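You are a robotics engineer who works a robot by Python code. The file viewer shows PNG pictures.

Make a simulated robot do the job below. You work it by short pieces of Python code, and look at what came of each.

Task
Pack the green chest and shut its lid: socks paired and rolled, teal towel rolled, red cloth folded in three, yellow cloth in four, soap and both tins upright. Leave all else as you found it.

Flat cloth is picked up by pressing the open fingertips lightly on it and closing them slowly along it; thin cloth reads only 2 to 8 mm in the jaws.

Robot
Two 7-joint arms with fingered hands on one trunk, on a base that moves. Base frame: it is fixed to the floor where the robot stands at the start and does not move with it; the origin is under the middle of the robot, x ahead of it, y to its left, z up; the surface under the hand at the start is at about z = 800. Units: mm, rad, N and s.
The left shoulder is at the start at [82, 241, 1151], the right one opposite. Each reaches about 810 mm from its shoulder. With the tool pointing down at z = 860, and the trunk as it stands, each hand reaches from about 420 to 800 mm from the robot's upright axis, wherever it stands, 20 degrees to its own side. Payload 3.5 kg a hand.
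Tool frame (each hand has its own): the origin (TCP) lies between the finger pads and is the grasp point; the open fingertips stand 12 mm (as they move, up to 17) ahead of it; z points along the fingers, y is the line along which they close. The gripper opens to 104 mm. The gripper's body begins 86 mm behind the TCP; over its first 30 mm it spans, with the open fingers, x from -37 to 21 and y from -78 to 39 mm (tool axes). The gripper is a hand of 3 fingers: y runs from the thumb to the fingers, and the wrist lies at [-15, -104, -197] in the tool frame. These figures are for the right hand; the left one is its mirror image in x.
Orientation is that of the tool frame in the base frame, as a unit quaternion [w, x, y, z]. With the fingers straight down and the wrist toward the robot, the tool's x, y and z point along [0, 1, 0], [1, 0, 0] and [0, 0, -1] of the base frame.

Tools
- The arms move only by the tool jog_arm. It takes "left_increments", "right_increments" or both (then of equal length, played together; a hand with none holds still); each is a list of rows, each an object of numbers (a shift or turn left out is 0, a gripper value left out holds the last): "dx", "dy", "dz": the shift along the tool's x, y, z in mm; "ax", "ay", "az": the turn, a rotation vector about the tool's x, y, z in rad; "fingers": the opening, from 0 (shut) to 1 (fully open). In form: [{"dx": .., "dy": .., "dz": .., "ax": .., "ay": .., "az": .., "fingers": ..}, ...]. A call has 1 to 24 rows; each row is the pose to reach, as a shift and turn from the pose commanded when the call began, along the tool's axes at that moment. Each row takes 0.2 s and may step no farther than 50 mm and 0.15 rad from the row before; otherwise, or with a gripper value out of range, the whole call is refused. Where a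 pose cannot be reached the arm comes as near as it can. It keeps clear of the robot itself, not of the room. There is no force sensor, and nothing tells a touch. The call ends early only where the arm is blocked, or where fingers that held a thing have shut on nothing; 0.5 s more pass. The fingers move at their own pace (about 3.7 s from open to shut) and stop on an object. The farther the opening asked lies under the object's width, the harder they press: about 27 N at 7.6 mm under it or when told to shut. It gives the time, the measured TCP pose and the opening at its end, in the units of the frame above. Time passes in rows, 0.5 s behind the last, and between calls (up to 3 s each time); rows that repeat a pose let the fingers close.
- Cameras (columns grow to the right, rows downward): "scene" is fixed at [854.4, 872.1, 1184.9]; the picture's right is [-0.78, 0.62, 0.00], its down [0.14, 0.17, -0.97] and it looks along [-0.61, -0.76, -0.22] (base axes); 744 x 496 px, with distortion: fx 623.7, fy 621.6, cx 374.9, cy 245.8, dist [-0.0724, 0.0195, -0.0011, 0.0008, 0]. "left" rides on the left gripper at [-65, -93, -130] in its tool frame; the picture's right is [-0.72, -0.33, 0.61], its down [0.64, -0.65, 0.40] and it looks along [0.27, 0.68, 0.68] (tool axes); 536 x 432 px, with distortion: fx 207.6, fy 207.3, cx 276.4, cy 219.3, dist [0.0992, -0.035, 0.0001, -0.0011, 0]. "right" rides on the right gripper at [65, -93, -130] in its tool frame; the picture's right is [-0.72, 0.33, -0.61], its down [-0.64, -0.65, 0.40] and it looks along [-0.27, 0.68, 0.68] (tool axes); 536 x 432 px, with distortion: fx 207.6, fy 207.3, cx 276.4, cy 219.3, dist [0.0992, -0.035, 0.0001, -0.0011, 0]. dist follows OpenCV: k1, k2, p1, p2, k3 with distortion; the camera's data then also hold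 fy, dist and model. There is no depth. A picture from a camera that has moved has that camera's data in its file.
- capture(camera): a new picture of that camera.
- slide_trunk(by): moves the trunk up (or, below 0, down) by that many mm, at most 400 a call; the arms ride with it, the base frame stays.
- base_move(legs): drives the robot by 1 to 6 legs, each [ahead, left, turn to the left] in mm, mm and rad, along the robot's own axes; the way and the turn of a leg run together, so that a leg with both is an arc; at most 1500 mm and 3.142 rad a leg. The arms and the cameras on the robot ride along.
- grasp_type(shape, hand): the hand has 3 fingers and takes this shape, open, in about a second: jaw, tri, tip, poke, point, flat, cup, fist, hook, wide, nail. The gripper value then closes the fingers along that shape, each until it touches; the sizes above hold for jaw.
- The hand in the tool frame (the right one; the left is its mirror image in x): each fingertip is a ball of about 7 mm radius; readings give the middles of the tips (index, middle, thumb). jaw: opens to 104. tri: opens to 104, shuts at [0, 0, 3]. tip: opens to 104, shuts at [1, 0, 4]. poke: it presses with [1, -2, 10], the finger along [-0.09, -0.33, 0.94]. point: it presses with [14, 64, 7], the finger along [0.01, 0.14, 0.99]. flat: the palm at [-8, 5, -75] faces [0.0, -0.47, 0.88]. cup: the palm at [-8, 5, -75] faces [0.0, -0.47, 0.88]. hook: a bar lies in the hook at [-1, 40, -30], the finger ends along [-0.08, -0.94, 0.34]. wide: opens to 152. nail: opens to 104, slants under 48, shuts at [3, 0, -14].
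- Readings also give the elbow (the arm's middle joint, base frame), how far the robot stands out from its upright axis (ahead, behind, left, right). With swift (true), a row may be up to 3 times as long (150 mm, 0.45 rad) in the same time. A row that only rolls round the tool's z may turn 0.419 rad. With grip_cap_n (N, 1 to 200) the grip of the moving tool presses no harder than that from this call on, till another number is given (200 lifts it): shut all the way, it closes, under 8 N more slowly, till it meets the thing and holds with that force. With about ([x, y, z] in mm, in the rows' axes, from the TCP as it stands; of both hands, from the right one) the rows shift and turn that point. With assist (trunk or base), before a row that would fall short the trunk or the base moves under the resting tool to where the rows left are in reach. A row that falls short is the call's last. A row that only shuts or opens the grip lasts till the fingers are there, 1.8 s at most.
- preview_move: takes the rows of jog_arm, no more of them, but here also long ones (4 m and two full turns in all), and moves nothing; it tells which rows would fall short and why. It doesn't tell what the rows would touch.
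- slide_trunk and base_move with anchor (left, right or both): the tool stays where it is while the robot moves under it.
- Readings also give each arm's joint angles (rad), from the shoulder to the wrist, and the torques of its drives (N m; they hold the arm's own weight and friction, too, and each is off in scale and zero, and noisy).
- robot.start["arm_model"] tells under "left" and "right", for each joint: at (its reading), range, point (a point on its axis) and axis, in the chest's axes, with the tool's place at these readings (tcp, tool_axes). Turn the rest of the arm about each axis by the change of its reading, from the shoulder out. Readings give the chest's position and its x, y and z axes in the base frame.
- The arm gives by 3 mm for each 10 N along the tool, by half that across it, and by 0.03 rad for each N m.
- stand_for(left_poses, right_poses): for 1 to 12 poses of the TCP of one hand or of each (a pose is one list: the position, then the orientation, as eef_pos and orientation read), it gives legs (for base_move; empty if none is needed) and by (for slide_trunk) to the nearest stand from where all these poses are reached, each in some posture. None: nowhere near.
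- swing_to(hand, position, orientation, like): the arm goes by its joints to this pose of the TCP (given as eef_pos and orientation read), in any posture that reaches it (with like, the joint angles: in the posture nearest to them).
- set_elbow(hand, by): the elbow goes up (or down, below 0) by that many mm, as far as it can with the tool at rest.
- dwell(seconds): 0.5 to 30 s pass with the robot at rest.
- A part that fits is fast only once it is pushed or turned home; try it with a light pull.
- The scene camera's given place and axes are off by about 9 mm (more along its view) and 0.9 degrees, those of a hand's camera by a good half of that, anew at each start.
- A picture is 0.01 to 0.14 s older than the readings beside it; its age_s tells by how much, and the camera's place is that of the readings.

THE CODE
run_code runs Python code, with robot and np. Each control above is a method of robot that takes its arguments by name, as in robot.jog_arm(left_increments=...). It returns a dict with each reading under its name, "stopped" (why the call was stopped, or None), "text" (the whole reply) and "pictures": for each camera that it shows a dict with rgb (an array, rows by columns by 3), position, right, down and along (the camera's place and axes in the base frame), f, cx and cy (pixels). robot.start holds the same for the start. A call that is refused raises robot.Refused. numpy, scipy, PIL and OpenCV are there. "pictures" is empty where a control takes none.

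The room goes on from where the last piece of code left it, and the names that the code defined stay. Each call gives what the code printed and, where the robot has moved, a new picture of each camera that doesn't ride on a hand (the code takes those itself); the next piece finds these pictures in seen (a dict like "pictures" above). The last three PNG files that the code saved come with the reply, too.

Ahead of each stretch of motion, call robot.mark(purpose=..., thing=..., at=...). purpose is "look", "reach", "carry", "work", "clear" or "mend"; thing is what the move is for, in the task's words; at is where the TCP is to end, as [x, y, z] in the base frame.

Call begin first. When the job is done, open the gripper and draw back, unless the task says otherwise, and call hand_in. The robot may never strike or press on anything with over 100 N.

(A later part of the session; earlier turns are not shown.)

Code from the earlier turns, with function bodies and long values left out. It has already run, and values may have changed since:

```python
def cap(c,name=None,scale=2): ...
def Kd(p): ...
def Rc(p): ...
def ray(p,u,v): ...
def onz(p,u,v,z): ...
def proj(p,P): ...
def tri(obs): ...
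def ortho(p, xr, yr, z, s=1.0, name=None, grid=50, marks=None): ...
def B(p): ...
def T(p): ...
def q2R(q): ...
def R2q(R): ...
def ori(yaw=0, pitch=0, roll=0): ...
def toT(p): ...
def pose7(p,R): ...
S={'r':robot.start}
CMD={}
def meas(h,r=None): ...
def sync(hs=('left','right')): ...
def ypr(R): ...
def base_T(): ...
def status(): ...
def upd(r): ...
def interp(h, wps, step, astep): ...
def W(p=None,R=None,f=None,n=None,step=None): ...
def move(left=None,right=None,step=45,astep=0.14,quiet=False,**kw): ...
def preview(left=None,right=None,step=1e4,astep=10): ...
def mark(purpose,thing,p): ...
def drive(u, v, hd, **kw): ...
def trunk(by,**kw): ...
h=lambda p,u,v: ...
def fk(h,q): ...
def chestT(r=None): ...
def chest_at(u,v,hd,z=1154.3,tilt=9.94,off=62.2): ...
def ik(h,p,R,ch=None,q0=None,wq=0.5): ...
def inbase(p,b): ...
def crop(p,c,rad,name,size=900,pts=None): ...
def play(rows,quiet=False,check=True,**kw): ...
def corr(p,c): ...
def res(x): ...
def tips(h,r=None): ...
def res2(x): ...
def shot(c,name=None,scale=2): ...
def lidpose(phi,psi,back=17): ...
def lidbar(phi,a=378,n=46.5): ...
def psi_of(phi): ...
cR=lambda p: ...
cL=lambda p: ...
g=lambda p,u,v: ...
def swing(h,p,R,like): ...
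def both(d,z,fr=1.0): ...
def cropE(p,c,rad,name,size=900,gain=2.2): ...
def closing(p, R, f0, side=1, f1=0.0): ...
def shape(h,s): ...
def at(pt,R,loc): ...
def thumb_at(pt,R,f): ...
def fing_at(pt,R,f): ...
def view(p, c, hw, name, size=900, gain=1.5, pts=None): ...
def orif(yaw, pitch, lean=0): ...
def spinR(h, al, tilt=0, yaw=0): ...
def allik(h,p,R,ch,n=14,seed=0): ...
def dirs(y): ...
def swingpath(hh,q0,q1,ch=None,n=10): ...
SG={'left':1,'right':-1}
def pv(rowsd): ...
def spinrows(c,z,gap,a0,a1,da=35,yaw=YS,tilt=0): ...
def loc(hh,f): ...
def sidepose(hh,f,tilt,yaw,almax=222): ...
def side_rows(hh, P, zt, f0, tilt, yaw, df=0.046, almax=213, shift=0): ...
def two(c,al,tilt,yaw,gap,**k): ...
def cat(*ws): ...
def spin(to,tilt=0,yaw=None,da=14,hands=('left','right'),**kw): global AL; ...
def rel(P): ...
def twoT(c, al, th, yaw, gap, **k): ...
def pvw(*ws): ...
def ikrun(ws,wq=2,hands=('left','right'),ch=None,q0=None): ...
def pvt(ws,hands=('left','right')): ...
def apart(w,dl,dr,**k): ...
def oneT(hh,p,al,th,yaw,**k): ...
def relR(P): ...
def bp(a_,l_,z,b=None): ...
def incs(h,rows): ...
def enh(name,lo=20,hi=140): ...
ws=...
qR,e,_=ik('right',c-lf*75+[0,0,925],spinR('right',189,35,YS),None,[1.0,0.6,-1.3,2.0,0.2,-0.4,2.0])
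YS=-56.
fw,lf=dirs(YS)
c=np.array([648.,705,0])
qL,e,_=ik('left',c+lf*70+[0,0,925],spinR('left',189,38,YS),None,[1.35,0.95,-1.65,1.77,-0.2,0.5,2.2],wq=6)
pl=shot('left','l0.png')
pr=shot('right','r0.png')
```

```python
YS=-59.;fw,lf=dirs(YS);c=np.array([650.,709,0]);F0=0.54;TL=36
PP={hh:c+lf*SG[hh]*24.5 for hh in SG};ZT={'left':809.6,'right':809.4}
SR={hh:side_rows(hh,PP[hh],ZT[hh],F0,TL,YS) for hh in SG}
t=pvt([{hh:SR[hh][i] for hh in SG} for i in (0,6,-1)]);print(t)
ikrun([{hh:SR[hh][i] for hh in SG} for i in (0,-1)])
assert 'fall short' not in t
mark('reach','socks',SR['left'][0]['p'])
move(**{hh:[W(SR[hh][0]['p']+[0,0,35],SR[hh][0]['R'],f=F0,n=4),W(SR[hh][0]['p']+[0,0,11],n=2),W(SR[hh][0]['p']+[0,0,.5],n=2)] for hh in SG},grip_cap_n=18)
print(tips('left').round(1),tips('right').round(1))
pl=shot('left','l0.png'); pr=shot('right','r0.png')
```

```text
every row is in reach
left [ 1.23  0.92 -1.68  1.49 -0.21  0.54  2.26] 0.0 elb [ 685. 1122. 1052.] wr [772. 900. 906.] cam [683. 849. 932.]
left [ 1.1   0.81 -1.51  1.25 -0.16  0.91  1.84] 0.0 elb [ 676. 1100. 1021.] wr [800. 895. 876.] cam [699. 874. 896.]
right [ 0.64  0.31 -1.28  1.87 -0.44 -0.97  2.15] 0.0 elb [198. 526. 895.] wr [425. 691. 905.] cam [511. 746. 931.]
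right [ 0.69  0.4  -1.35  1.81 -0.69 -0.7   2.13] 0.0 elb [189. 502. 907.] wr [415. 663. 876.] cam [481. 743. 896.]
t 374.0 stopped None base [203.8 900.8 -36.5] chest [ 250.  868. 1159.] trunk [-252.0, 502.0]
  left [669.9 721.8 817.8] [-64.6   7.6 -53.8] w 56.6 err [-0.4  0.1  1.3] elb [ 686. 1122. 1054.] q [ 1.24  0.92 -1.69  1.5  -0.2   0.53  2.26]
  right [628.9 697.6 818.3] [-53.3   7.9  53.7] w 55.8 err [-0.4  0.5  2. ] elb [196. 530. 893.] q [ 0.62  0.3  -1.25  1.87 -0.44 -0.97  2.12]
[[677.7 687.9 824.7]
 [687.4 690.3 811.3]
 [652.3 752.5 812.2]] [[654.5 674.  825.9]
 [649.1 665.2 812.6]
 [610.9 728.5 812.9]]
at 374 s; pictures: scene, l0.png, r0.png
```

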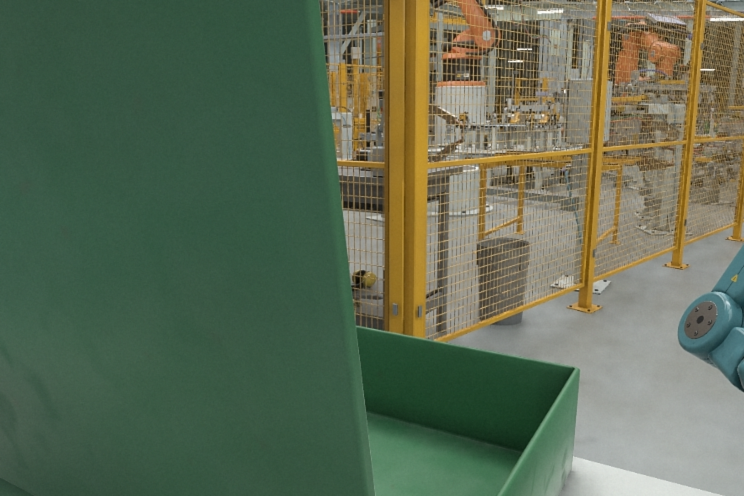

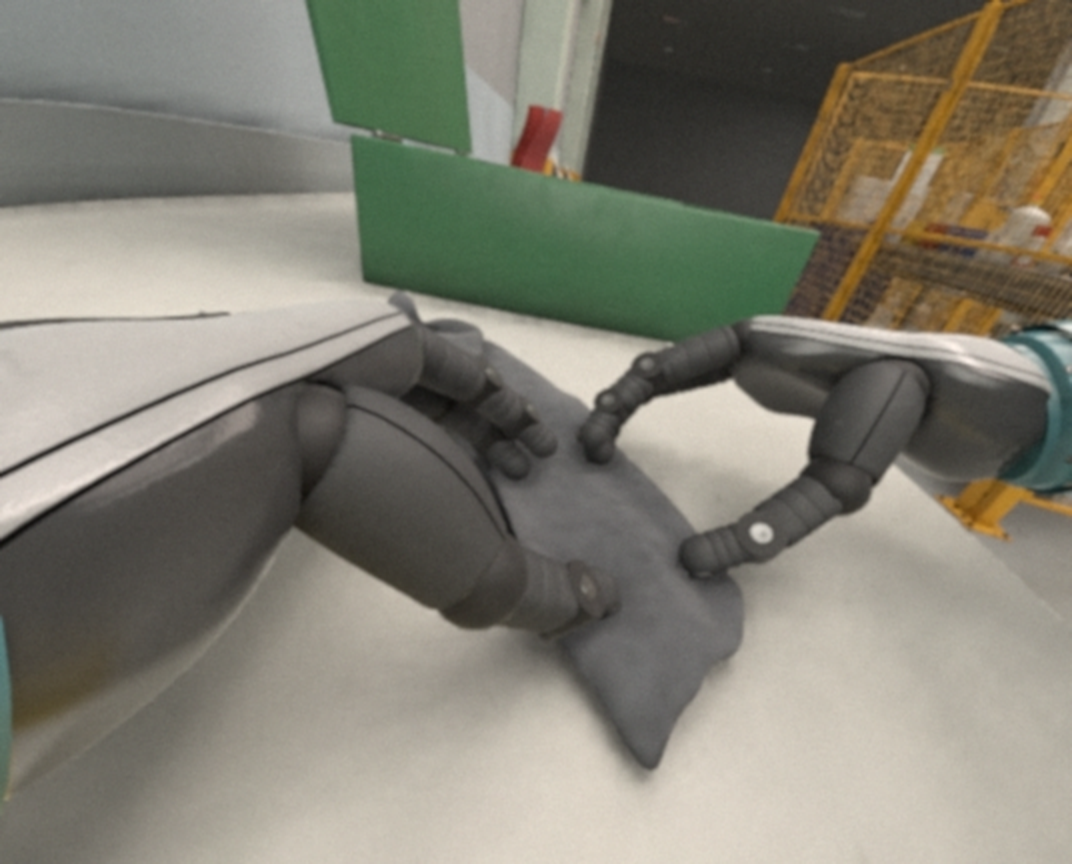

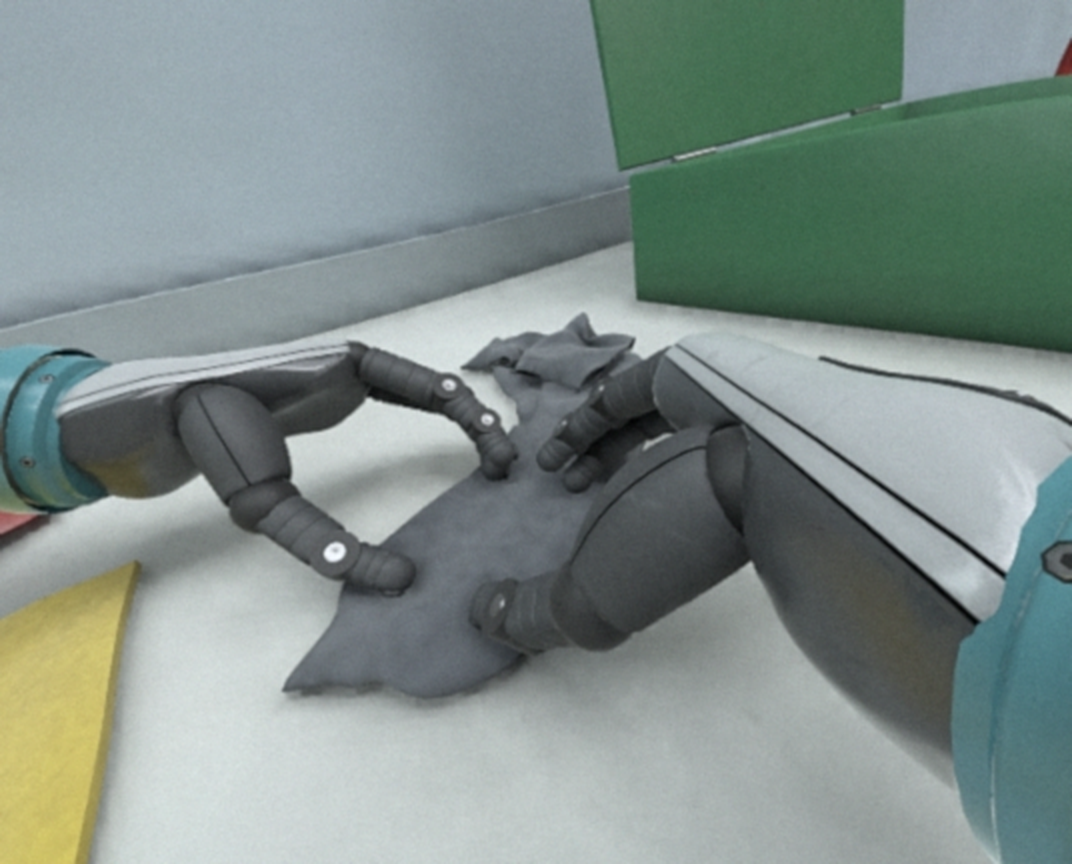

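```python
mark('work','socks',SR['left'][-1]['p']+[0,0,140])
ZT={'left':809.4,'right':809.8}
SR={hh:side_rows(hh,PP[hh],ZT[hh],F0,TL,YS) for hh in SG}
move(**{hh:SR[hh][1:]+[W(f=0,n=2)] for hh in SG},grip_cap_n=18)
c0=(CMD['left'][0]+CMD['right'][0])/2;gap=np.linalg.norm((CMD['left'][0]-CMD['right'][0])[:2]);print(c0,gap)
assert S['r']['left_grip_width']>3 and S['r']['right_grip_width']>3
ws=cat(two(c0+[0,0,12],213,TL,YS,gap,n=2),two(c0+fw*10+[0,0,60],213,32,YS+1,gap-1,n=3),two(c0+fw*30+[0,0,150],213,24,YS+4,gap-2,n=3))
move(**ws)
pl=shot('left','l0.png'); pr=shot('right','r0.png')
```

```text
t 377.4 stopped None base [203.8 900.8 -36.5] chest [ 251.  868. 1158.] trunk [-252.0, 502.0]
  left [669.2 723.5 816.3] [-79.5  26.2 -49.2] w 11.7 err [-0.4 -0.3  0.2] elb [ 676. 1101. 1019.] q [ 1.1   0.81 -1.5   1.25 -0.17  0.9   1.85]
  right [627.5 699.2 817. ] [-38.1  26.   49.1] w 11.7 err [-0.2  0.6  0.5] elb [186. 505. 904.] q [ 0.67  0.39 -1.33  1.82 -0.68 -0.69  2.1 ]
[648.67316952 711.20821675 816.33027153] 48.920448062949305
t 379.5 stopped None base [203.7 900.9 -36.5] chest [ 251.  868. 1158.] trunk [-252.0, 502.0]
  left [683.  699.1 967.2] [-69.8  29.7 -62.2] w 10.5 err [-0.4  0.1  0.9] elb [ 689. 1124. 1063.] q [ 1.25  0.93 -1.42  1.5  -0.05  0.82  2.11]
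  right [644.8 671.9 966.5] [-40.2  30.   61.8] w 11.3 err [-0.1 -0.1  0.2] elb [204. 454. 950.] q [ 0.88  0.5  -1.24  2.04 -0.43 -0.66  2.09]
at 380 s; pictures: scene, l0.png, r0.png
```

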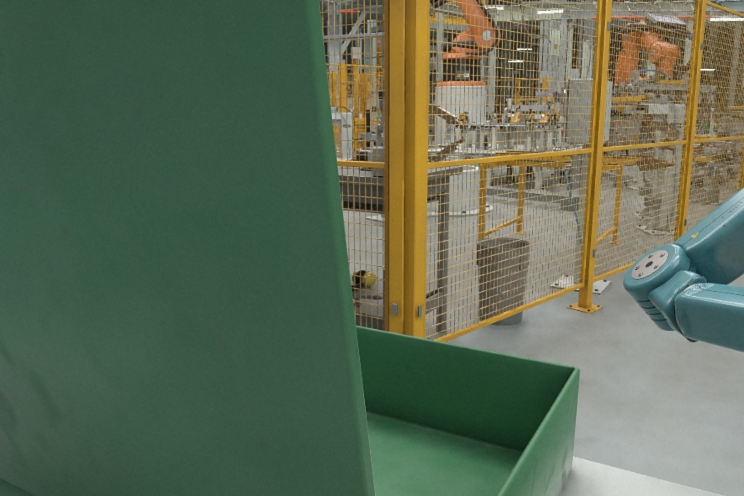

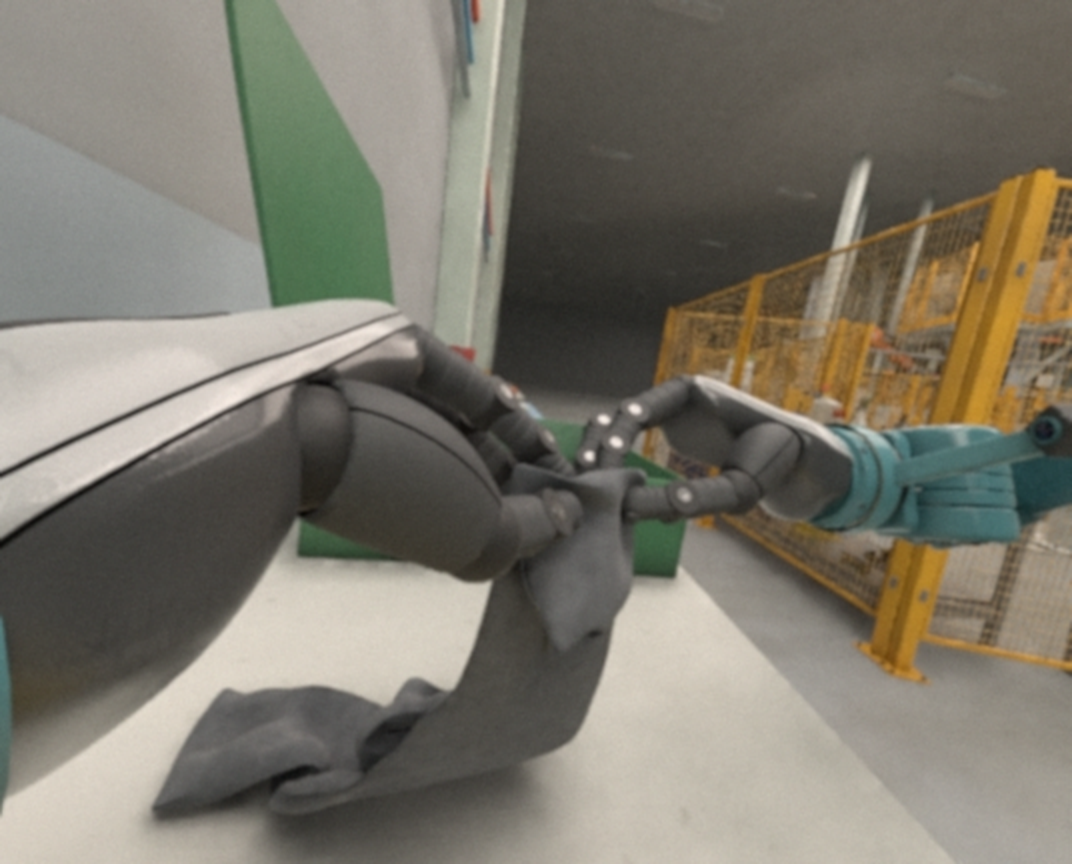

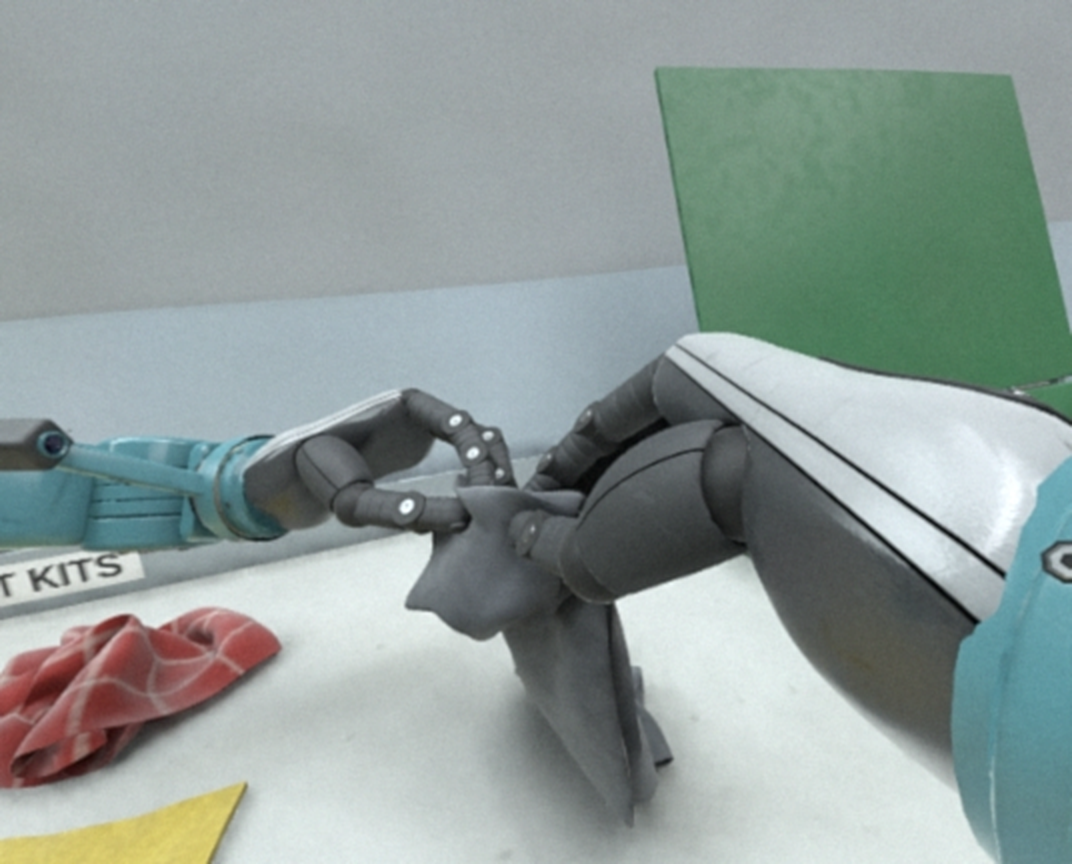

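```python
YS=-43.;fw,lf=dirs(YS);C=np.array([622.,632,1165]);GAP=47
mark('work','socks',C)
ws=cat(two([650,665,1065],213,12,-49,GAP,n=3),two(C,213,0,YS,GAP,n=4))
move(**ws);AL=213
spin(440,da=12)
pl=shot('left','l0.png'); pr=shot('right','r0.png')
```

```text
t 382.1 stopped None base [203.8 900.8 -36.5] chest [ 251.  868. 1158.] trunk [-252.0, 502.0]
  left [ 637.5  649.7 1166. ] [-42.8  33.  -90.1] w 7.0 err [-0.6  0.5  1. ] elb [ 685. 1122. 1050.] q [ 1.13  0.9  -1.    1.97  0.36  0.23  2.05]
  right [ 605.7  615.1 1165.8] [-42.9  32.8  89.9] w 11.3 err [-0.3  0.3  0.8] elb [178. 408. 999.] q [ 1.    0.68 -0.91  2.15 -0.24 -0.29  2.38]
t 386.8 stopped None base [203.8 900.8 -36.5] chest [ 251.  868. 1158.] trunk [-252.0, 502.0]
  left [ 638.4  649.9 1165.8] [137.4 -80.1  90.2] w 4.3 err [0.4 0.7 0.8] elb [ 705. 1008. 1105.] q [ 1.47  0.55 -0.72  1.51 -1.13  1.63 -0.54]
  right [ 605.1  615.3 1165.8] [137.2 -80.2 -89.9] w 10.5 err [-0.9  0.5  0.8] elb [ 286.  421. 1069.] q [ 1.35  0.38 -0.58  1.75 -1.47  1.56 -0.15]
left ang err 0.3
right ang err 0.2
at 387 s; pictures: scene, l0.png, r0.png
```

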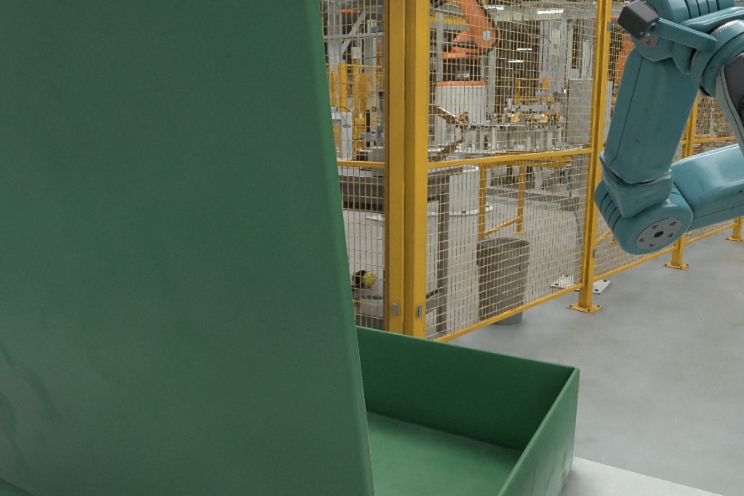

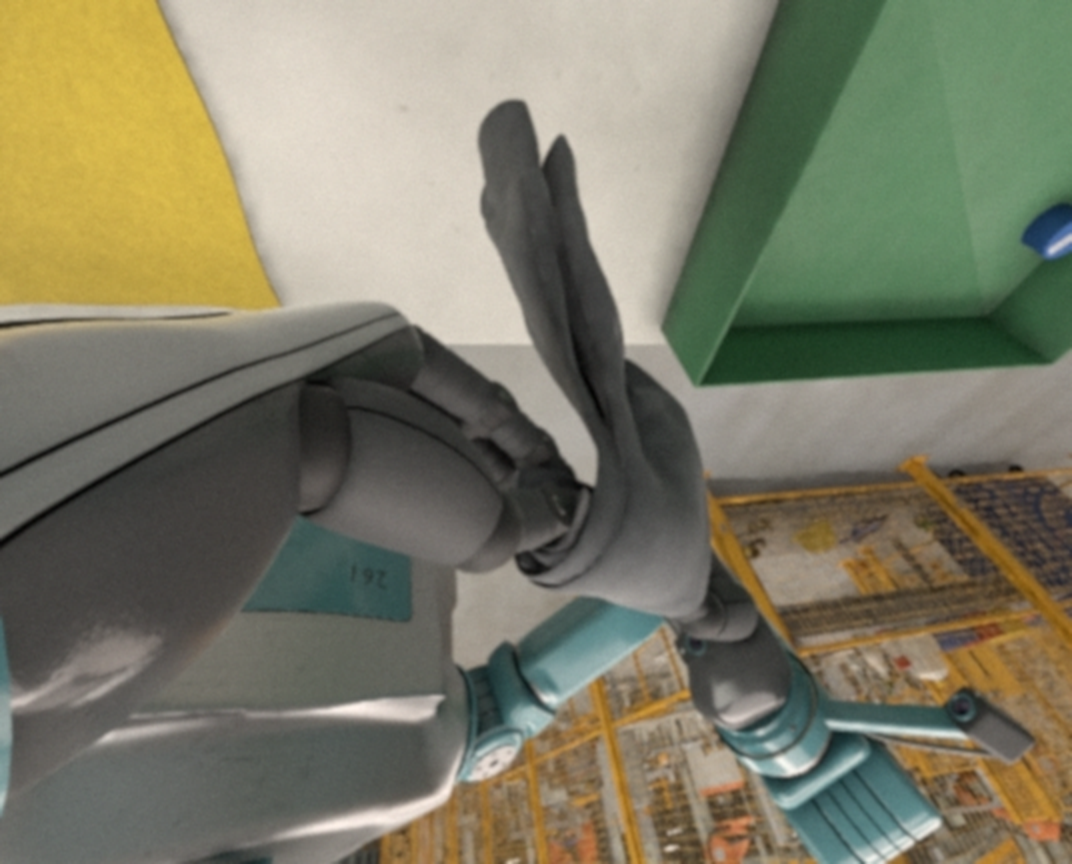

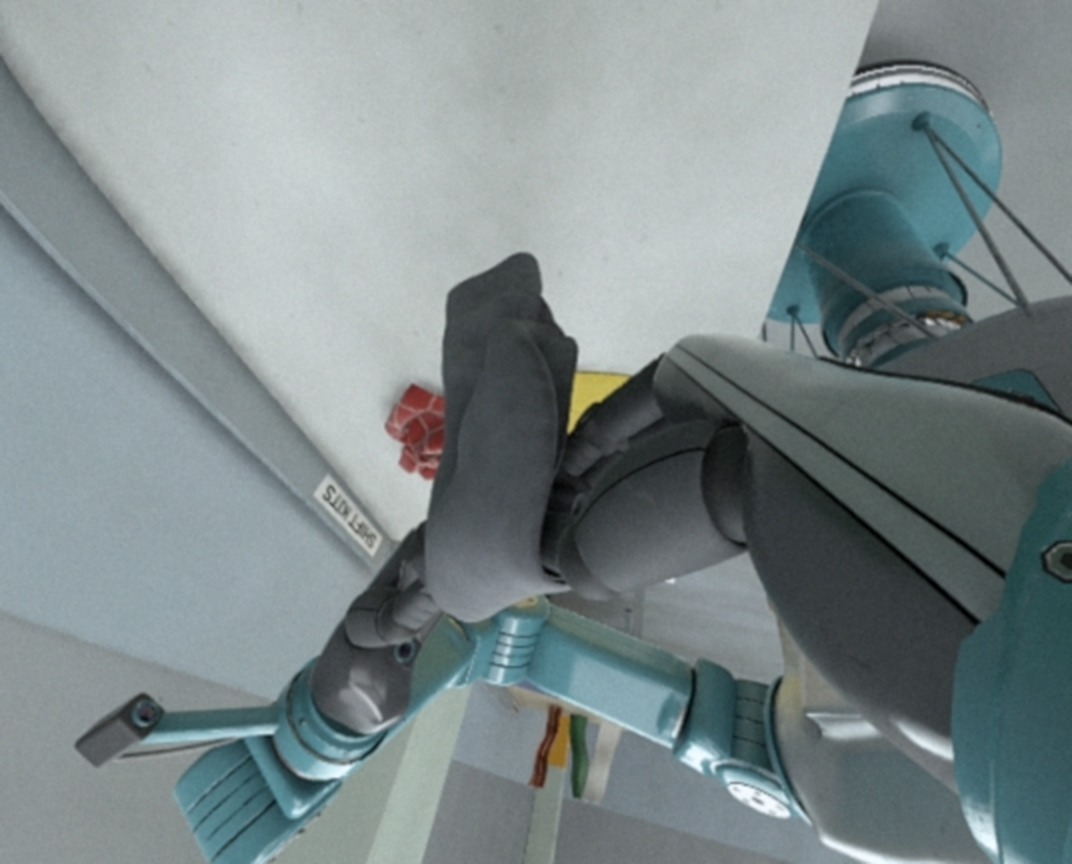

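```python
print(rel(pl['position']),rel(pr['position']))
for a_,b_ in (((510,100),(450,292)),((510,100),(523,253)),((562,135),(523,253)),((562,135),(450,292)),((482,130),(523,253)),((562,135),(515,320)),((690,420),(515,325)),((483,210),(577,345))):
    X,e=tri([(pl,a_[0]/2,a_[1]/2),(pr,b_[0]/2,b_[1]/2)]);print(a_,b_,rel(X),e)
vl=view(pl,C+[0,0,-80],150,'a.png',gain=1);enh('a.png',30,150);vr=view(pr,C+[0,0,-80],150,'b.png',gain=1);enh('b.png',30,150)
```

```text
[ 76. 147.  85.] [  78. -159.   83.]
(510, 100) (450, 292) [  68.   76. -203.] [array([ 2.5, -2.9]), array([1.9, 1.6])]
(510, 100) (523, 253) [  49.   55. -285.] [array([-5.5,  8. ]), array([-5.4, -4.4])]
(562, 135) (523, 253) [  59.   30. -240.] [array([-8.9, 12.2]), array([-9.3, -7. ])]
(562, 135) (450, 292) [  74.   55. -177.] [array([-1.6,  1.8]), array([-1.4, -1. ])]
(482, 130) (523, 253) [  35.   57. -288.] [array([ 0.7, -0.8]), array([0.6, 0.6])]
(562, 135) (515, 320) [  50.   47. -184.] [array([-15.1,  23.7]), array([-15.8,  -9.9])]
(690, 420) (515, 325) [ 50. -53. -54.] [array([-1.4,  1.1]), array([-1.8, -1.7])]
(483, 210) (577, 345) [ -10.   41. -208.] [array([-9.2, 16.6]), array([-11. ,  -9.1])]
at 387 s; pictures: a.png, b.png
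```

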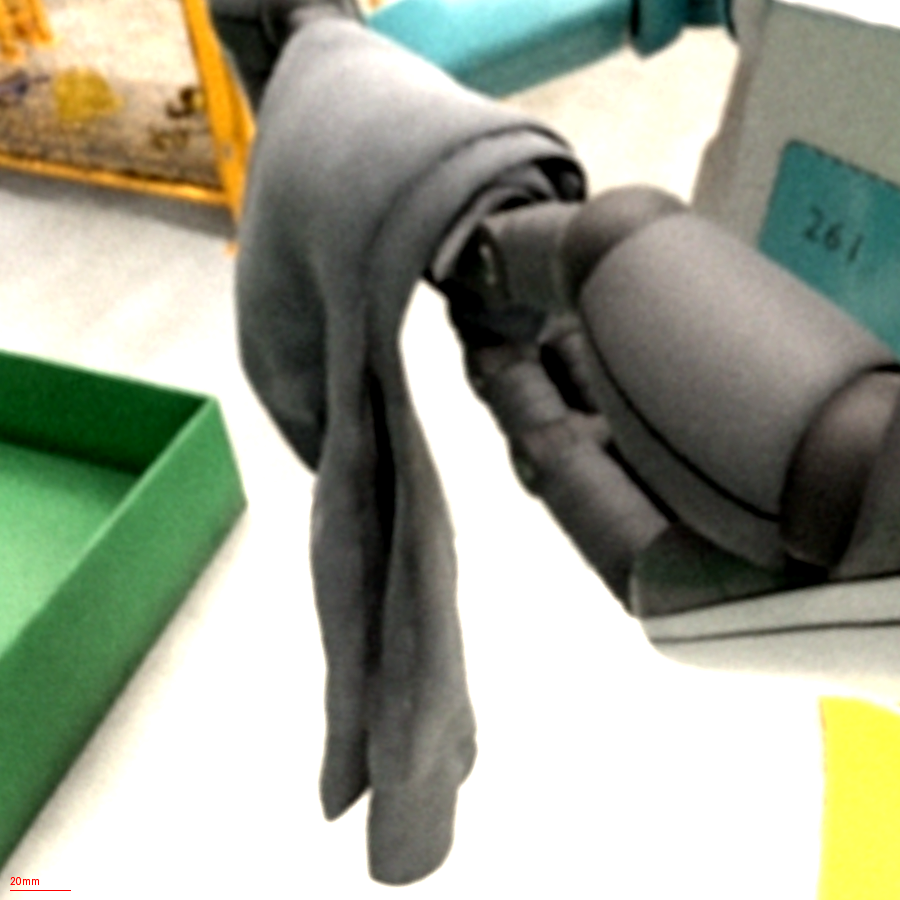

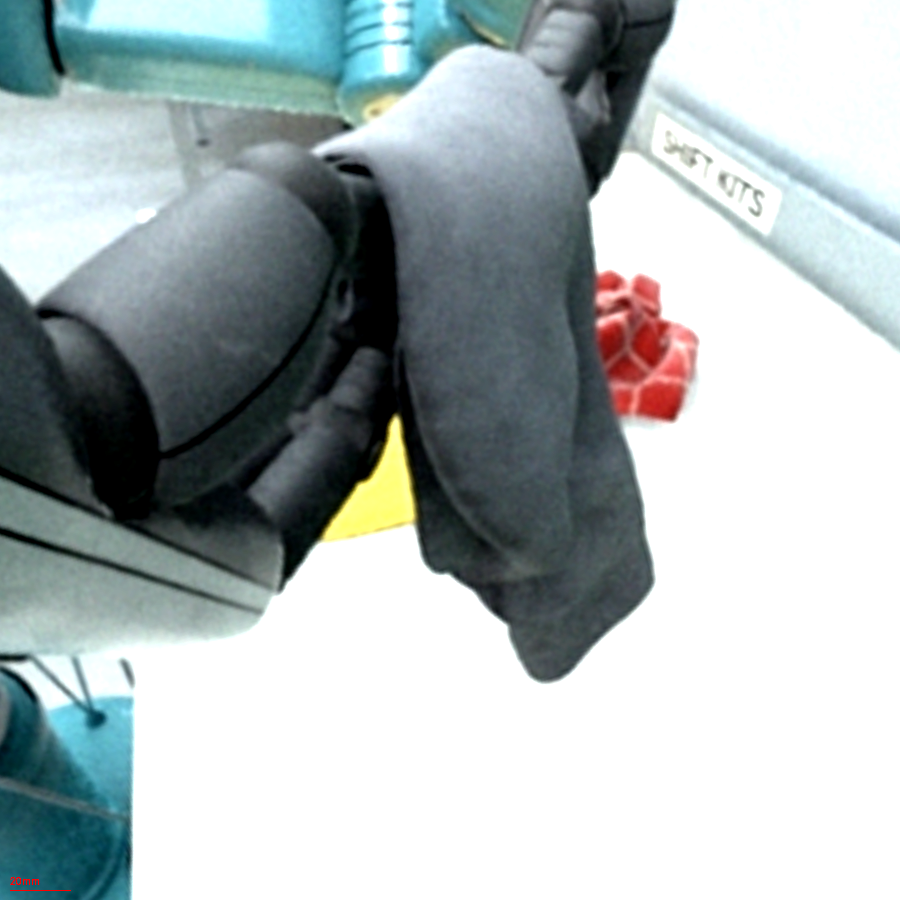

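```python
spin(565,da=12)
pl=shot('left','l0.png'); pr=shot('right','r0.png')
```

```text
t 390.0 stopped None base [203.8 900.8 -36.5] chest [ 251.  868. 1158.] trunk [-252.0, 502.0]
  left [ 638.6  649.4 1165.5] [-42.8  24.9 -90.2] w 4.3 err [0.6 0.2 0.5] elb [ 637. 1080.  958.] q [ 0.76  0.6  -0.42  2.01 -1.4   0.48 -2.57]
  right [ 605.7  615.2 1164.8] [-43.   25.3  90. ] w 10.5 err [-0.3  0.4 -0.2] elb [186. 438. 962.] q [ 0.85  0.56 -0.7   2.19 -2.8   0.42 -1.34]
left ang err 0.3
right ang err 0.3
at 391 s; pictures: scene, l0.png, r0.png
```

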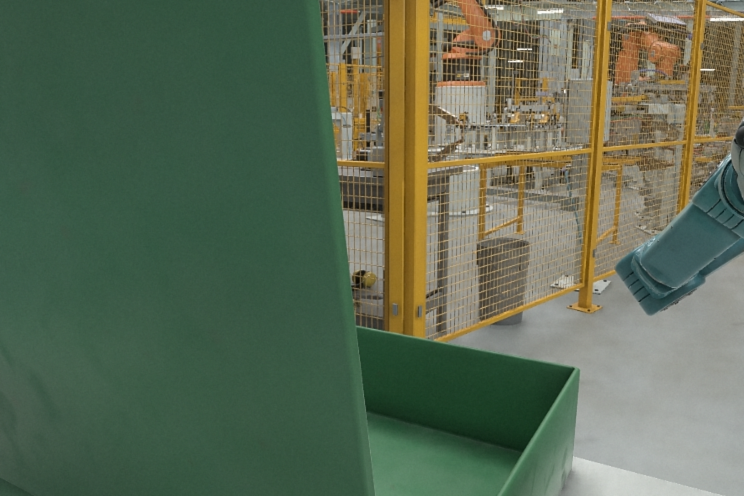

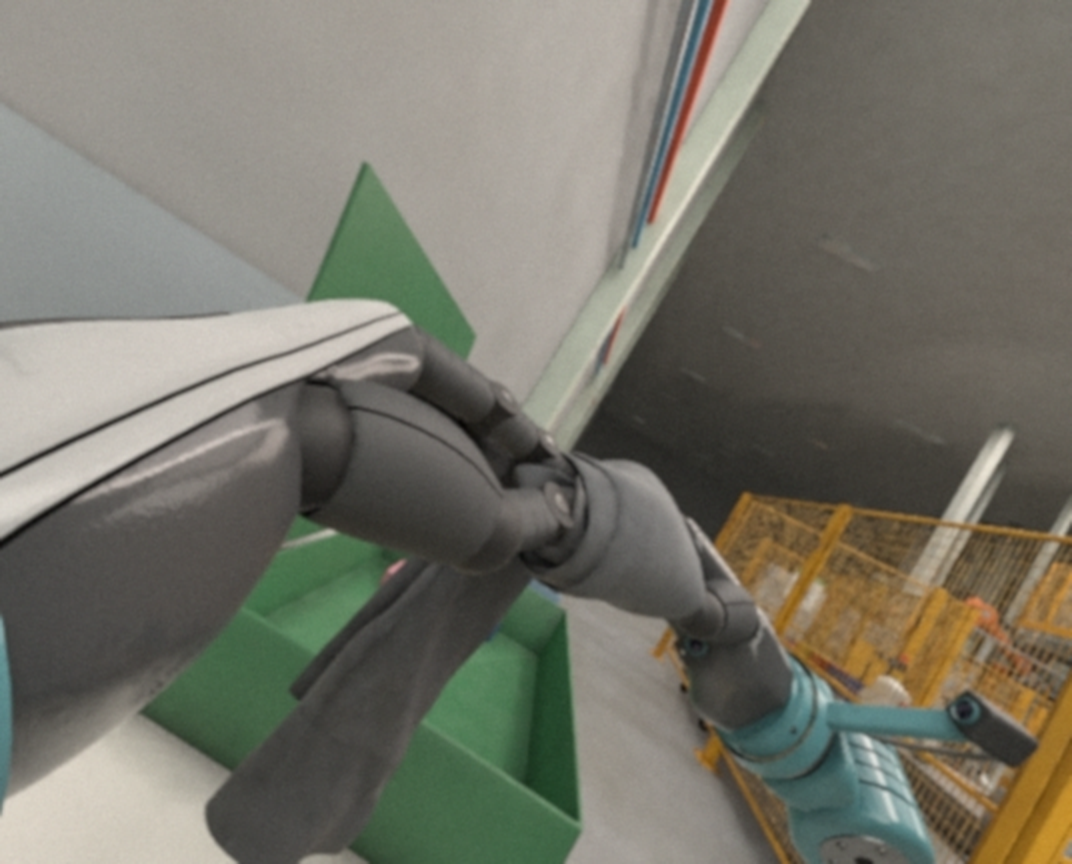

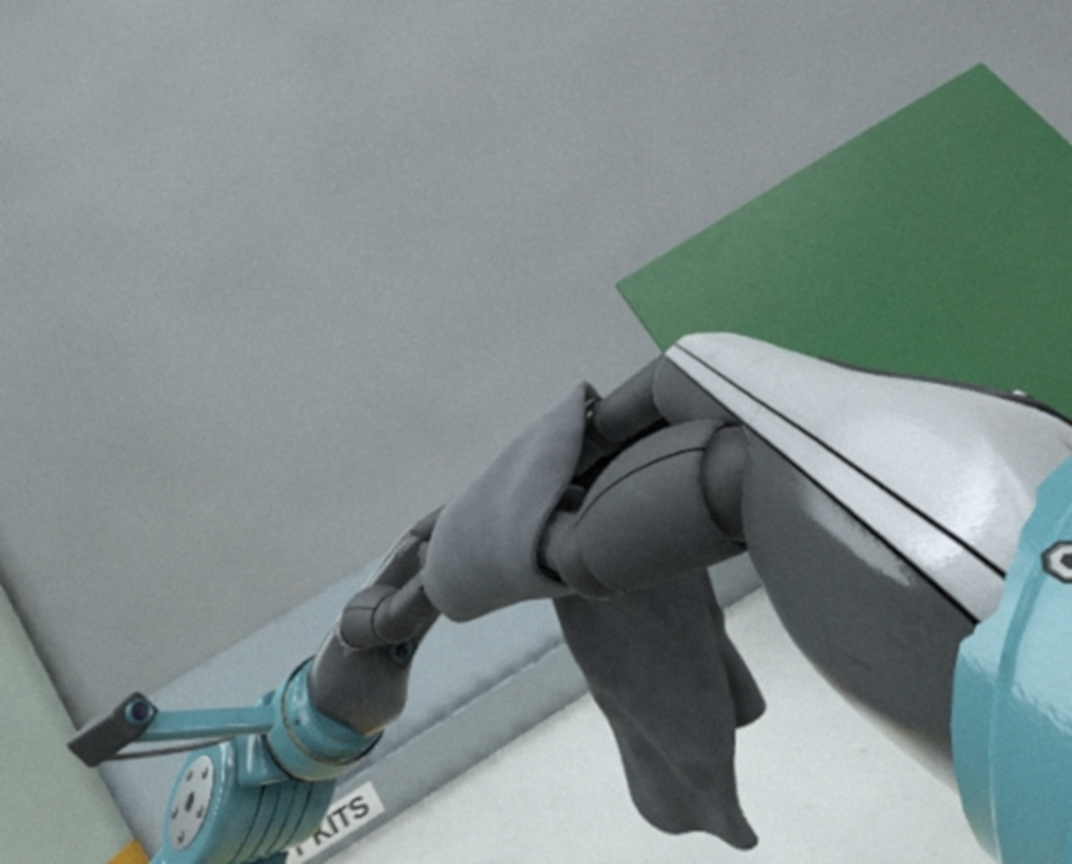

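```python
for a_,b_ in (((293,692),(765,708)),((293,692),(755,848)),((207,815),(755,848)),((207,815),(660,830)),((207,815),(765,708)),((335,853),(755,848)),((335,853),(660,830))):
    X,e=tri([(pl,a_[0]/2,a_[1]/2),(pr,b_[0]/2,b_[1]/2)]);print(a_,b_,rel(X),e)
for th in (0,10,20):
    ws=[twoT(C,a_,th*min(1,(a_-565)/45),YS,GAP) for a_ in np.arange(575,700,10)]
    print(th,pvt(ws))
ikrun([twoT(C,a_,0,YS,GAP) for a_ in np.arange(575,700,15)])
```

```text
(293, 692) (765, 708) [ 107.   10. -175.] [array([-1.3,  4.8]), array([-1.2, -4.5])]
(293, 692) (755, 848) [  62.   18. -173.] [array([-2.4, 41.2]), array([-12.7, -43.6])]
(207, 815) (755, 848) [  68.   32. -214.] [array([-3.3, 18.2]), array([ -2.7, -15.8])]
(207, 815) (660, 830) [  33.   53. -174.] [array([-3.8, 20.9]), array([ -0.9, -15.2])]
(207, 815) (765, 708) [ 104.   24. -205.] [array([ 10.9, -26.8]), array([ 1.7, 20.1])]
(335, 853) (755, 848) [  28.   -2. -181.] [array([-0. ,  0.4]), array([-0.1, -0.4])]
(335, 853) (660, 830) [   5.   21. -151.] [array([-0.2,  2.8]), array([ 0. , -2.3])]
0 left hand would fall short: row 2, 3, 4, 5, 6, 7, 8, 9, 10, 11, 12, 13 (row 2: joint 7 at its end (1 is at the
10 left hand would fall short: row 3, 4, 5, 6, 7, 8, 9, 10, 11, 12, 13 (row 3: joint 7 at its end (1 is at the sh
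20 left hand would fall short: row 3, 4, 5, 6, 7, 8, 9, 10, 11, 12, 13 (row 3: joint 7 at its end (1 is at the sh | right hand would fall short: row 13 (row 13: joint 5, 7 at its end (1 is at the shoulder); short by 2.0 mm and
left [ 0.71  0.46 -0.31  1.95 -1.27  0.58 -2.93] 0.0 elb [ 616. 1053.  934.] wr [ 716.  846. 1093.] cam [ 644.  822. 1165.]
left [ 0.66  0.07  0.01  1.97 -1.57  0.99 -2.98] 29.2 elb [555. 967. 903.] wr [ 713.  847. 1101.] cam [ 647.  819. 1136.]
left [ 0.68  0.31 -0.19  2.08 -1.57  0.68 -2.98] 70.6 elb [ 594. 1022.  917.] wr [ 689.  853. 1118.] cam [ 655.  811. 1108.]
left [ 1.26  0.73 -1.17  1.57 -2.73 -0.93 -1.82] 0.1 elb [ 694. 1065. 1052.] wr [ 770.  796. 1059.] cam [ 668.  799. 1085.]
left [ 1.29  0.65 -1.15  1.42 -2.83 -1.13 -1.94] 0.0 elb [ 695. 1040. 1053.] wr [ 790.  777. 1062.] cam [ 685.  783. 1067.]
left [ 1.39  0.59 -1.25  1.27 -2.84 -1.34 -2.12] 0.0 elb [ 699. 1017. 1073.] wr [ 809.  759. 1072.] cam [ 705.  764. 1055.]
left [ 1.51  0.54 -1.37  1.13 -2.84 -1.53 -2.33] 0.0 elb [ 702.  995. 1097.] wr [ 825.  744. 1088.] cam [ 727.  744. 1052.]
left [ 1.62  0.48 -1.5   1.01 -2.84 -1.69 -2.55] 0.0 elb [ 702.  976. 1124.] wr [ 838.  732. 1109.] cam [ 748.  724. 1055.]
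left [ 1.74  0.44 -1.66  0.92 -2.84 -1.81 -2.79] 0.0 elb [ 699.  962. 1152.] wr [ 846.  724. 1134.] cam [ 768.  706. 1067.]
right [ 0.83  0.56 -0.71  2.14 -2.84  0.26 -1.45] 0.0 elb [184. 440. 959.] wr [ 415.  523. 1093.] cam [ 434.  597. 1165.]
right [ 0.85  0.56 -0.74  2.04 -2.84  0.   -1.67] 0.0 elb [185. 439. 961.] wr [ 431.  508. 1075.] cam [ 437.  594. 1136.]
right [ 0.91  0.58 -0.81  1.92 -2.84 -0.25 -1.85] 0.0 elb [191. 430. 974.] wr [ 449.  491. 1064.] cam [ 445.  587. 1108.]
right [ 1.01  0.59 -0.91  1.8  -2.84 -0.49 -2.02] 0.0 elb [202. 419. 994.] wr [ 469.  473. 1060.] cam [ 459.  574. 1085.]
right [ 1.14  0.6  -1.03  1.68 -2.84 -0.72 -2.18] 0.0 elb [ 216.  409. 1019.] wr [ 489.  454. 1062.] cam [ 476.  558. 1067.]
right [ 1.29  0.59 -1.17  1.56 -2.84 -0.91 -2.35] 0.0 elb [ 231.  401. 1049.] wr [ 508.  437. 1072.] cam [ 496.  540. 1055.]
right [ 1.44  0.58 -1.32  1.45 -2.84 -1.09 -2.53] 0.0 elb [ 246.  396. 1082.] wr [ 524.  421. 1088.] cam [ 517.  520. 1052.]
right [ 1.59  0.56 -1.47  1.36 -2.84 -1.22 -2.72] 0.0 elb [ 258.  394. 1117.] wr [ 537.  409. 1109.] cam [ 539.  500. 1055.]
right [ 1.74  0.54 -1.64  1.3  -2.84 -1.32 -2.92] 0.0 elb [ 266.  396. 1152.] wr [ 545.  402. 1135.] cam [ 559.  481. 1067.]
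at 391 s; pictures: scene
```

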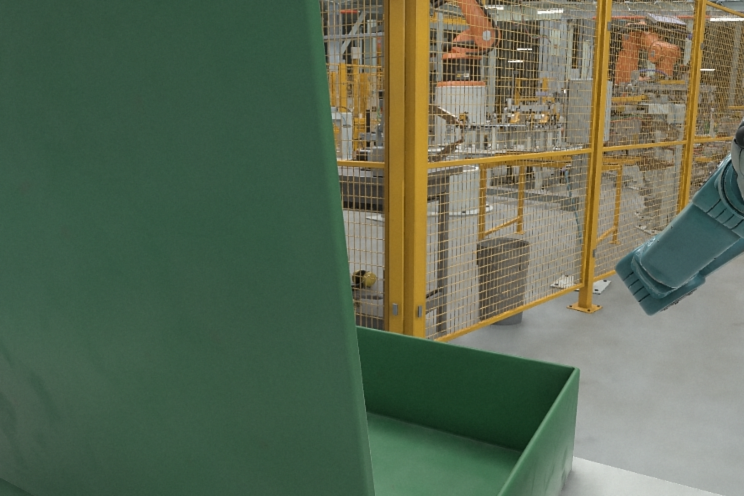

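```python
mark('work','socks',CMD['left'][0])
r=upd(robot.set_elbow(hand='left',by=100));status()
ws=[twoT(C,a_,0,YS,GAP) for a_ in np.arange(575,700,10)]
print(pvt(ws))
for CE in ([622,632,845],[640,660,845],[590,680,845]):
  for tl in (30,40):
    ws=[twoT(C,a_,0,YS,GAP) for a_ in np.linspace(585,686,6)]+[two((np.array(CE)+C)/2,686,tl/3,YS,GAP),two(CE,686,tl,YS,GAP),two(np.array(CE)+[0,0,50],686,tl,YS,GAP+120)]
    print(CE,tl,pvt(ws))
q0={'left':[1.7,0.44,-1.6,0.92,-2.84,-1.8,-2.7],'right':[1.7,0.54,-1.6,1.3,-2.84,-1.3,-2.85]}
ikrun(ws[-3:],q0=q0)
```

```text
t 391.6 stopped None base [203.7 900.9 -36.5] chest [ 251.  868. 1158.] trunk [-252.0, 502.0]
  left [ 638.2  649.6 1165.2] [-42.7  24.8 -90.3] w 4.3 err [0.2 0.4 0.2] elb [ 671. 1116. 1016.] q [ 0.96  0.83 -0.74  2.01 -0.93  0.21 -2.9 ]
  right [ 605.5  615.4 1164.6] [-43.   25.1  89.9] w 10.5 err [-0.4  0.5 -0.4] elb [185. 438. 962.] q [ 0.85  0.56 -0.7   2.2  -2.8   0.43 -1.34]
left hand would fall short: row 2, 3, 4, 5, 6, 7, 8, 9, 10, 11, 12, 13 (row 2: joint 7 at its end (1 is at the
[622, 632, 845] 30 left hand would fall short: row 1, 2, 3, 4, 5, 6, 7, 8, 9 (row 1: joint 7 at its end (1 is at the shoulder); s
[622, 632, 845] 40 left hand would fall short: row 1, 2, 3, 4, 5, 6, 7, 8, 9 (row 1: joint 7 at its end (1 is at the shoulder); s
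[640, 660, 845] 30 left hand would fall short: row 1, 2, 3, 4, 5, 6, 7, 8, 9 (row 1: joint 7 at its end (1 is at the shoulder); s
[640, 660, 845] 40 left hand would fall short: row 1, 2, 3, 4, 5, 6, 7, 8, 9 (row 1: joint 7 at its end (1 is at the shoulder); s
[590, 680, 845] 30 left hand would fall short: row 1, 2, 3, 4, 5, 6, 7, 8, 9 (row 1: joint 7 at its end (1 is at the shoulder); s | right hand would fall short: row 7, 8, 9 (row 7: joint 5, 7 at its end (1 is at the shoulder); short by 10.0 m
[590, 680, 845] 40 left hand would fall short: row 1, 2, 3, 4, 5, 6, 7, 8, 9 (row 1: joint 7 at its end (1 is at the shoulder); s
left [ 1.67  0.47 -2.04  1.03 -2.84 -1.75 -2.97] 0.0 elb [ 702.  976. 1123.] wr [ 830.  756. 1006.] cam [755. 756. 932.]
left [ 1.69  0.28 -2.5   0.97 -2.84 -1.55 -2.98] 20.2 elb [ 685.  929. 1118.] wr [804. 752. 938.] cam [750. 792. 847.]
left [ 1.81  0.41 -2.55  1.03 -2.84 -1.67 -2.98] 21.1 elb [ 701.  966. 1152.] wr [847. 799. 982.] cam [791. 836. 897.]
right [ 1.63  0.52 -1.9   1.35 -2.84 -1.24 -2.98] 4.9 elb [ 267.  399. 1116.] wr [ 524.  425. 1008.] cam [517. 501. 932.]
right [ 1.68  0.33 -2.29  1.32 -2.84 -1.01 -2.98] 0.7 elb [ 311.  428. 1118.] wr [521. 466. 937.] cam [489. 512. 847.]
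right [ 1.86  0.51 -2.37  1.51 -2.84 -1.06 -2.98] 0.0 elb [ 267.  397. 1167.] wr [479. 422. 987.] cam [449. 469. 897.]
at 392 s; pictures: scene
```

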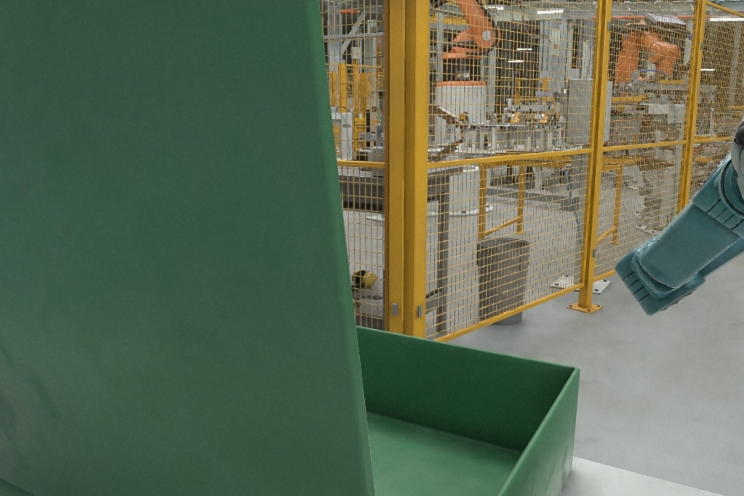

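```python
for Cn,yw in (([606,603,1165],-33),([615,595,1165],-28),([606,603,1130],-30),([630,590,1150],-32),([606,603,1165],-24)):
    Cn=np.array(Cn,float)
    ws=[twoT((C+Cn)/2,560,0,(YS+yw)/2,GAP),twoT(Cn,555,0,yw,GAP)]+[twoT(Cn,a_,0,yw,GAP) for a_ in np.arange(565,700,10)]
    print(Cn,yw,pvt(ws))
Cn=np.array([615,595,1165.]);yw=-28
ikrun([twoT((C+Cn)/2,560,0,(YS+yw)/2,GAP),twoT(Cn,555,0,yw,GAP)]+[twoT(Cn,a_,0,yw,GAP) for a_ in np.arange(565,700,15)])
```

```text
[ 606.  603. 1165.] -33 every row is in reach
[ 615.  595. 1165.] -28 every row is in reach
[ 606.  603. 1130.] -30 every row is in reach
[ 630.  590. 1150.] -32 every row is in reach
[ 606.  603. 1165.] -24 every row is in reach
left [ 1.35  0.95 -1.24  2.12 -0.66 -0.2  -2.98] 0.1 elb [ 695. 1125. 1088.] wr [ 671.  847. 1115.] cam [ 618.  802. 1194.]
left [ 1.68  0.91 -1.62  2.21 -0.48 -0.55 -2.98] 0.1 elb [ 707. 1105. 1141.] wr [ 633.  835. 1123.] cam [ 593.  781. 1204.]
left [ 1.59  0.9  -1.56  2.17 -0.75 -0.53 -2.94] 0.0 elb [ 706. 1103. 1123.] wr [ 641.  831. 1107.] cam [ 588.  783. 1185.]
left [ 1.51  0.88 -1.54  2.09 -1.19 -0.54 -2.79] 0.0 elb [ 705. 1098. 1107.] wr [ 656.  823. 1086.] cam [ 587.  784. 1155.]
left [ 1.53  0.85 -1.6   1.98 -1.58 -0.64 -2.64] 0.0 elb [ 706. 1088. 1108.] wr [ 677.  812. 1071.] cam [ 593.  781. 1126.]
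left [ 1.57  0.81 -1.66  1.86 -1.86 -0.78 -2.57] 0.0 elb [ 709. 1075. 1114.] wr [ 700.  800. 1062.] cam [ 605.  774. 1100.]
left [ 1.61  0.76 -1.7   1.73 -2.07 -0.92 -2.57] 0.0 elb [ 710. 1060. 1120.] wr [ 724.  787. 1060.] cam [ 623.  765. 1078.]
left [ 1.64  0.71 -1.73  1.6  -2.25 -1.05 -2.61] 0.0 elb [ 711. 1045. 1127.] wr [ 748.  774. 1065.] cam [ 645.  753. 1062.]
left [ 1.68  0.66 -1.74  1.48 -2.4  -1.17 -2.68] 0.0 elb [ 711. 1030. 1135.] wr [ 770.  763. 1077.] cam [ 670.  740. 1053.]
left [ 1.72  0.62 -1.74  1.38 -2.54 -1.27 -2.77] 0.0 elb [ 711. 1017. 1145.] wr [ 788.  753. 1095.] cam [ 696.  726. 1052.]
left [ 1.77  0.59 -1.74  1.29 -2.68 -1.35 -2.88] 0.0 elb [ 709. 1007. 1157.] wr [ 802.  746. 1117.] cam [ 721.  712. 1058.]
right [ 1.05  0.74 -0.87  2.09 -2.53  0.22 -1.28] 0.0 elb [ 168.  396. 1019.] wr [ 415.  488. 1115.] cam [ 440.  552. 1194.]
right [ 1.46  0.9  -1.32  1.95 -2.47 -0.09 -1.03] 0.1 elb [ 158.  367. 1103.] wr [ 426.  446. 1123.] cam [ 449.  510. 1204.]
right [ 1.35  0.86 -1.23  1.9  -2.54 -0.19 -1.16] 0.0 elb [ 164.  372. 1080.] wr [ 433.  442. 1107.] cam [ 444.  512. 1185.]
right [ 1.26  0.79 -1.15  1.81 -2.63 -0.37 -1.34] 0.0 elb [ 176.  381. 1058.] wr [ 449.  433. 1086.] cam [ 443.  513. 1155.]
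right [ 1.22  0.72 -1.12  1.68 -2.72 -0.58 -1.49] 0.0 elb [ 193.  389. 1045.] wr [ 469.  422. 1071.] cam [ 449.  510. 1126.]
right [ 1.22  0.64 -1.1   1.54 -2.81 -0.8  -1.63] 0.0 elb [ 214.  398. 1039.] wr [ 492.  410. 1062.] cam [ 461.  503. 1100.]
right [ 1.28  0.57 -1.14  1.38 -2.84 -1.02 -1.8 ] 0.0 elb [ 237.  404. 1047.] wr [ 517.  397. 1060.] cam [ 479.  494. 1078.]
right [ 1.37  0.5  -1.22  1.21 -2.84 -1.25 -1.98] 0.0 elb [ 262.  409. 1064.] wr [ 541.  385. 1065.] cam [ 501.  482. 1062.]
right [ 1.47  0.43 -1.31  1.04 -2.84 -1.47 -2.17] 0.0 elb [ 286.  417. 1086.] wr [ 562.  373. 1077.] cam [ 526.  469. 1053.]
right [ 1.57  0.36 -1.42  0.87 -2.84 -1.67 -2.37] 0.0 elb [ 309.  428. 1110.] wr [ 581.  363. 1095.] cam [ 552.  455. 1052.]
right [ 1.66  0.28 -1.54  0.71 -2.84 -1.84 -2.59] 0.0 elb [ 328.  441. 1133.] wr [ 595.  356. 1117.] cam [ 577.  441. 1058.]
at 392 s; pictures: scene
```

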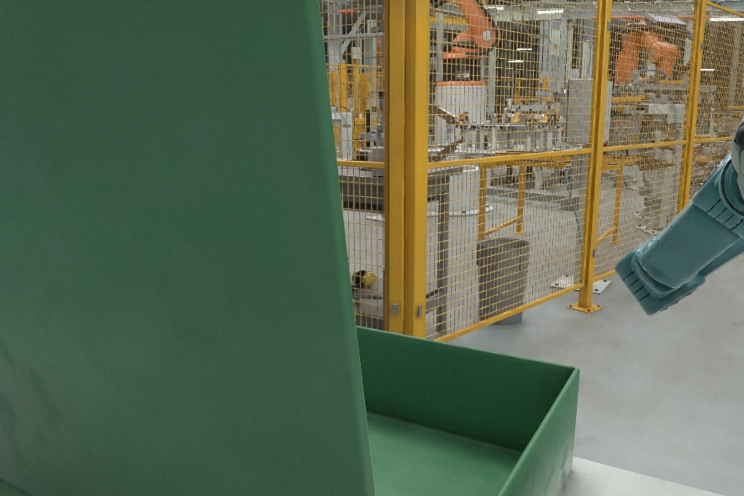

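```python
Cn=np.array([612,598,1160.]);yw=-30
ws=[twoT((C+Cn)/2,560,0,(YS+yw)/2,GAP),twoT(Cn,556,0,yw,GAP)]+[twoT(Cn,a_,0,yw,GAP) for a_ in list(np.arange(564,700,15.5))]
t=pvt(ws);print(t);assert 'fall' not in t
mark('work','socks',Cn)
move(**cat(*ws));C=Cn;YS=yw;fw,lf=dirs(YS);AL=688
pl=shot('left','l0.png'); pr=shot('right','r0.png')
```

```text
every row is in reach
t 396.5 stopped None base [203.8 900.8 -36.5] chest [ 251.  868. 1158.] trunk [-252.0, 502.0]
  left [ 624.1  619.  1160.8] [150.2  31.9  90. ] w 4.3 err [0.3 0.6 0.8] elb [ 709. 1003. 1149.] q [ 1.73  0.57 -1.68  1.26 -2.76 -1.39 -2.86]
  right [ 600.1  577.5 1160.7] [149.9  32.2 -90. ] w 7.0 err [-0.2 -0.2  0.7] elb [ 315.  429. 1143.] q [ 1.71  0.35 -1.67  0.83 -2.78 -1.78 -2.71]
at 397 s; pictures: scene, l0.png, r0.png
```

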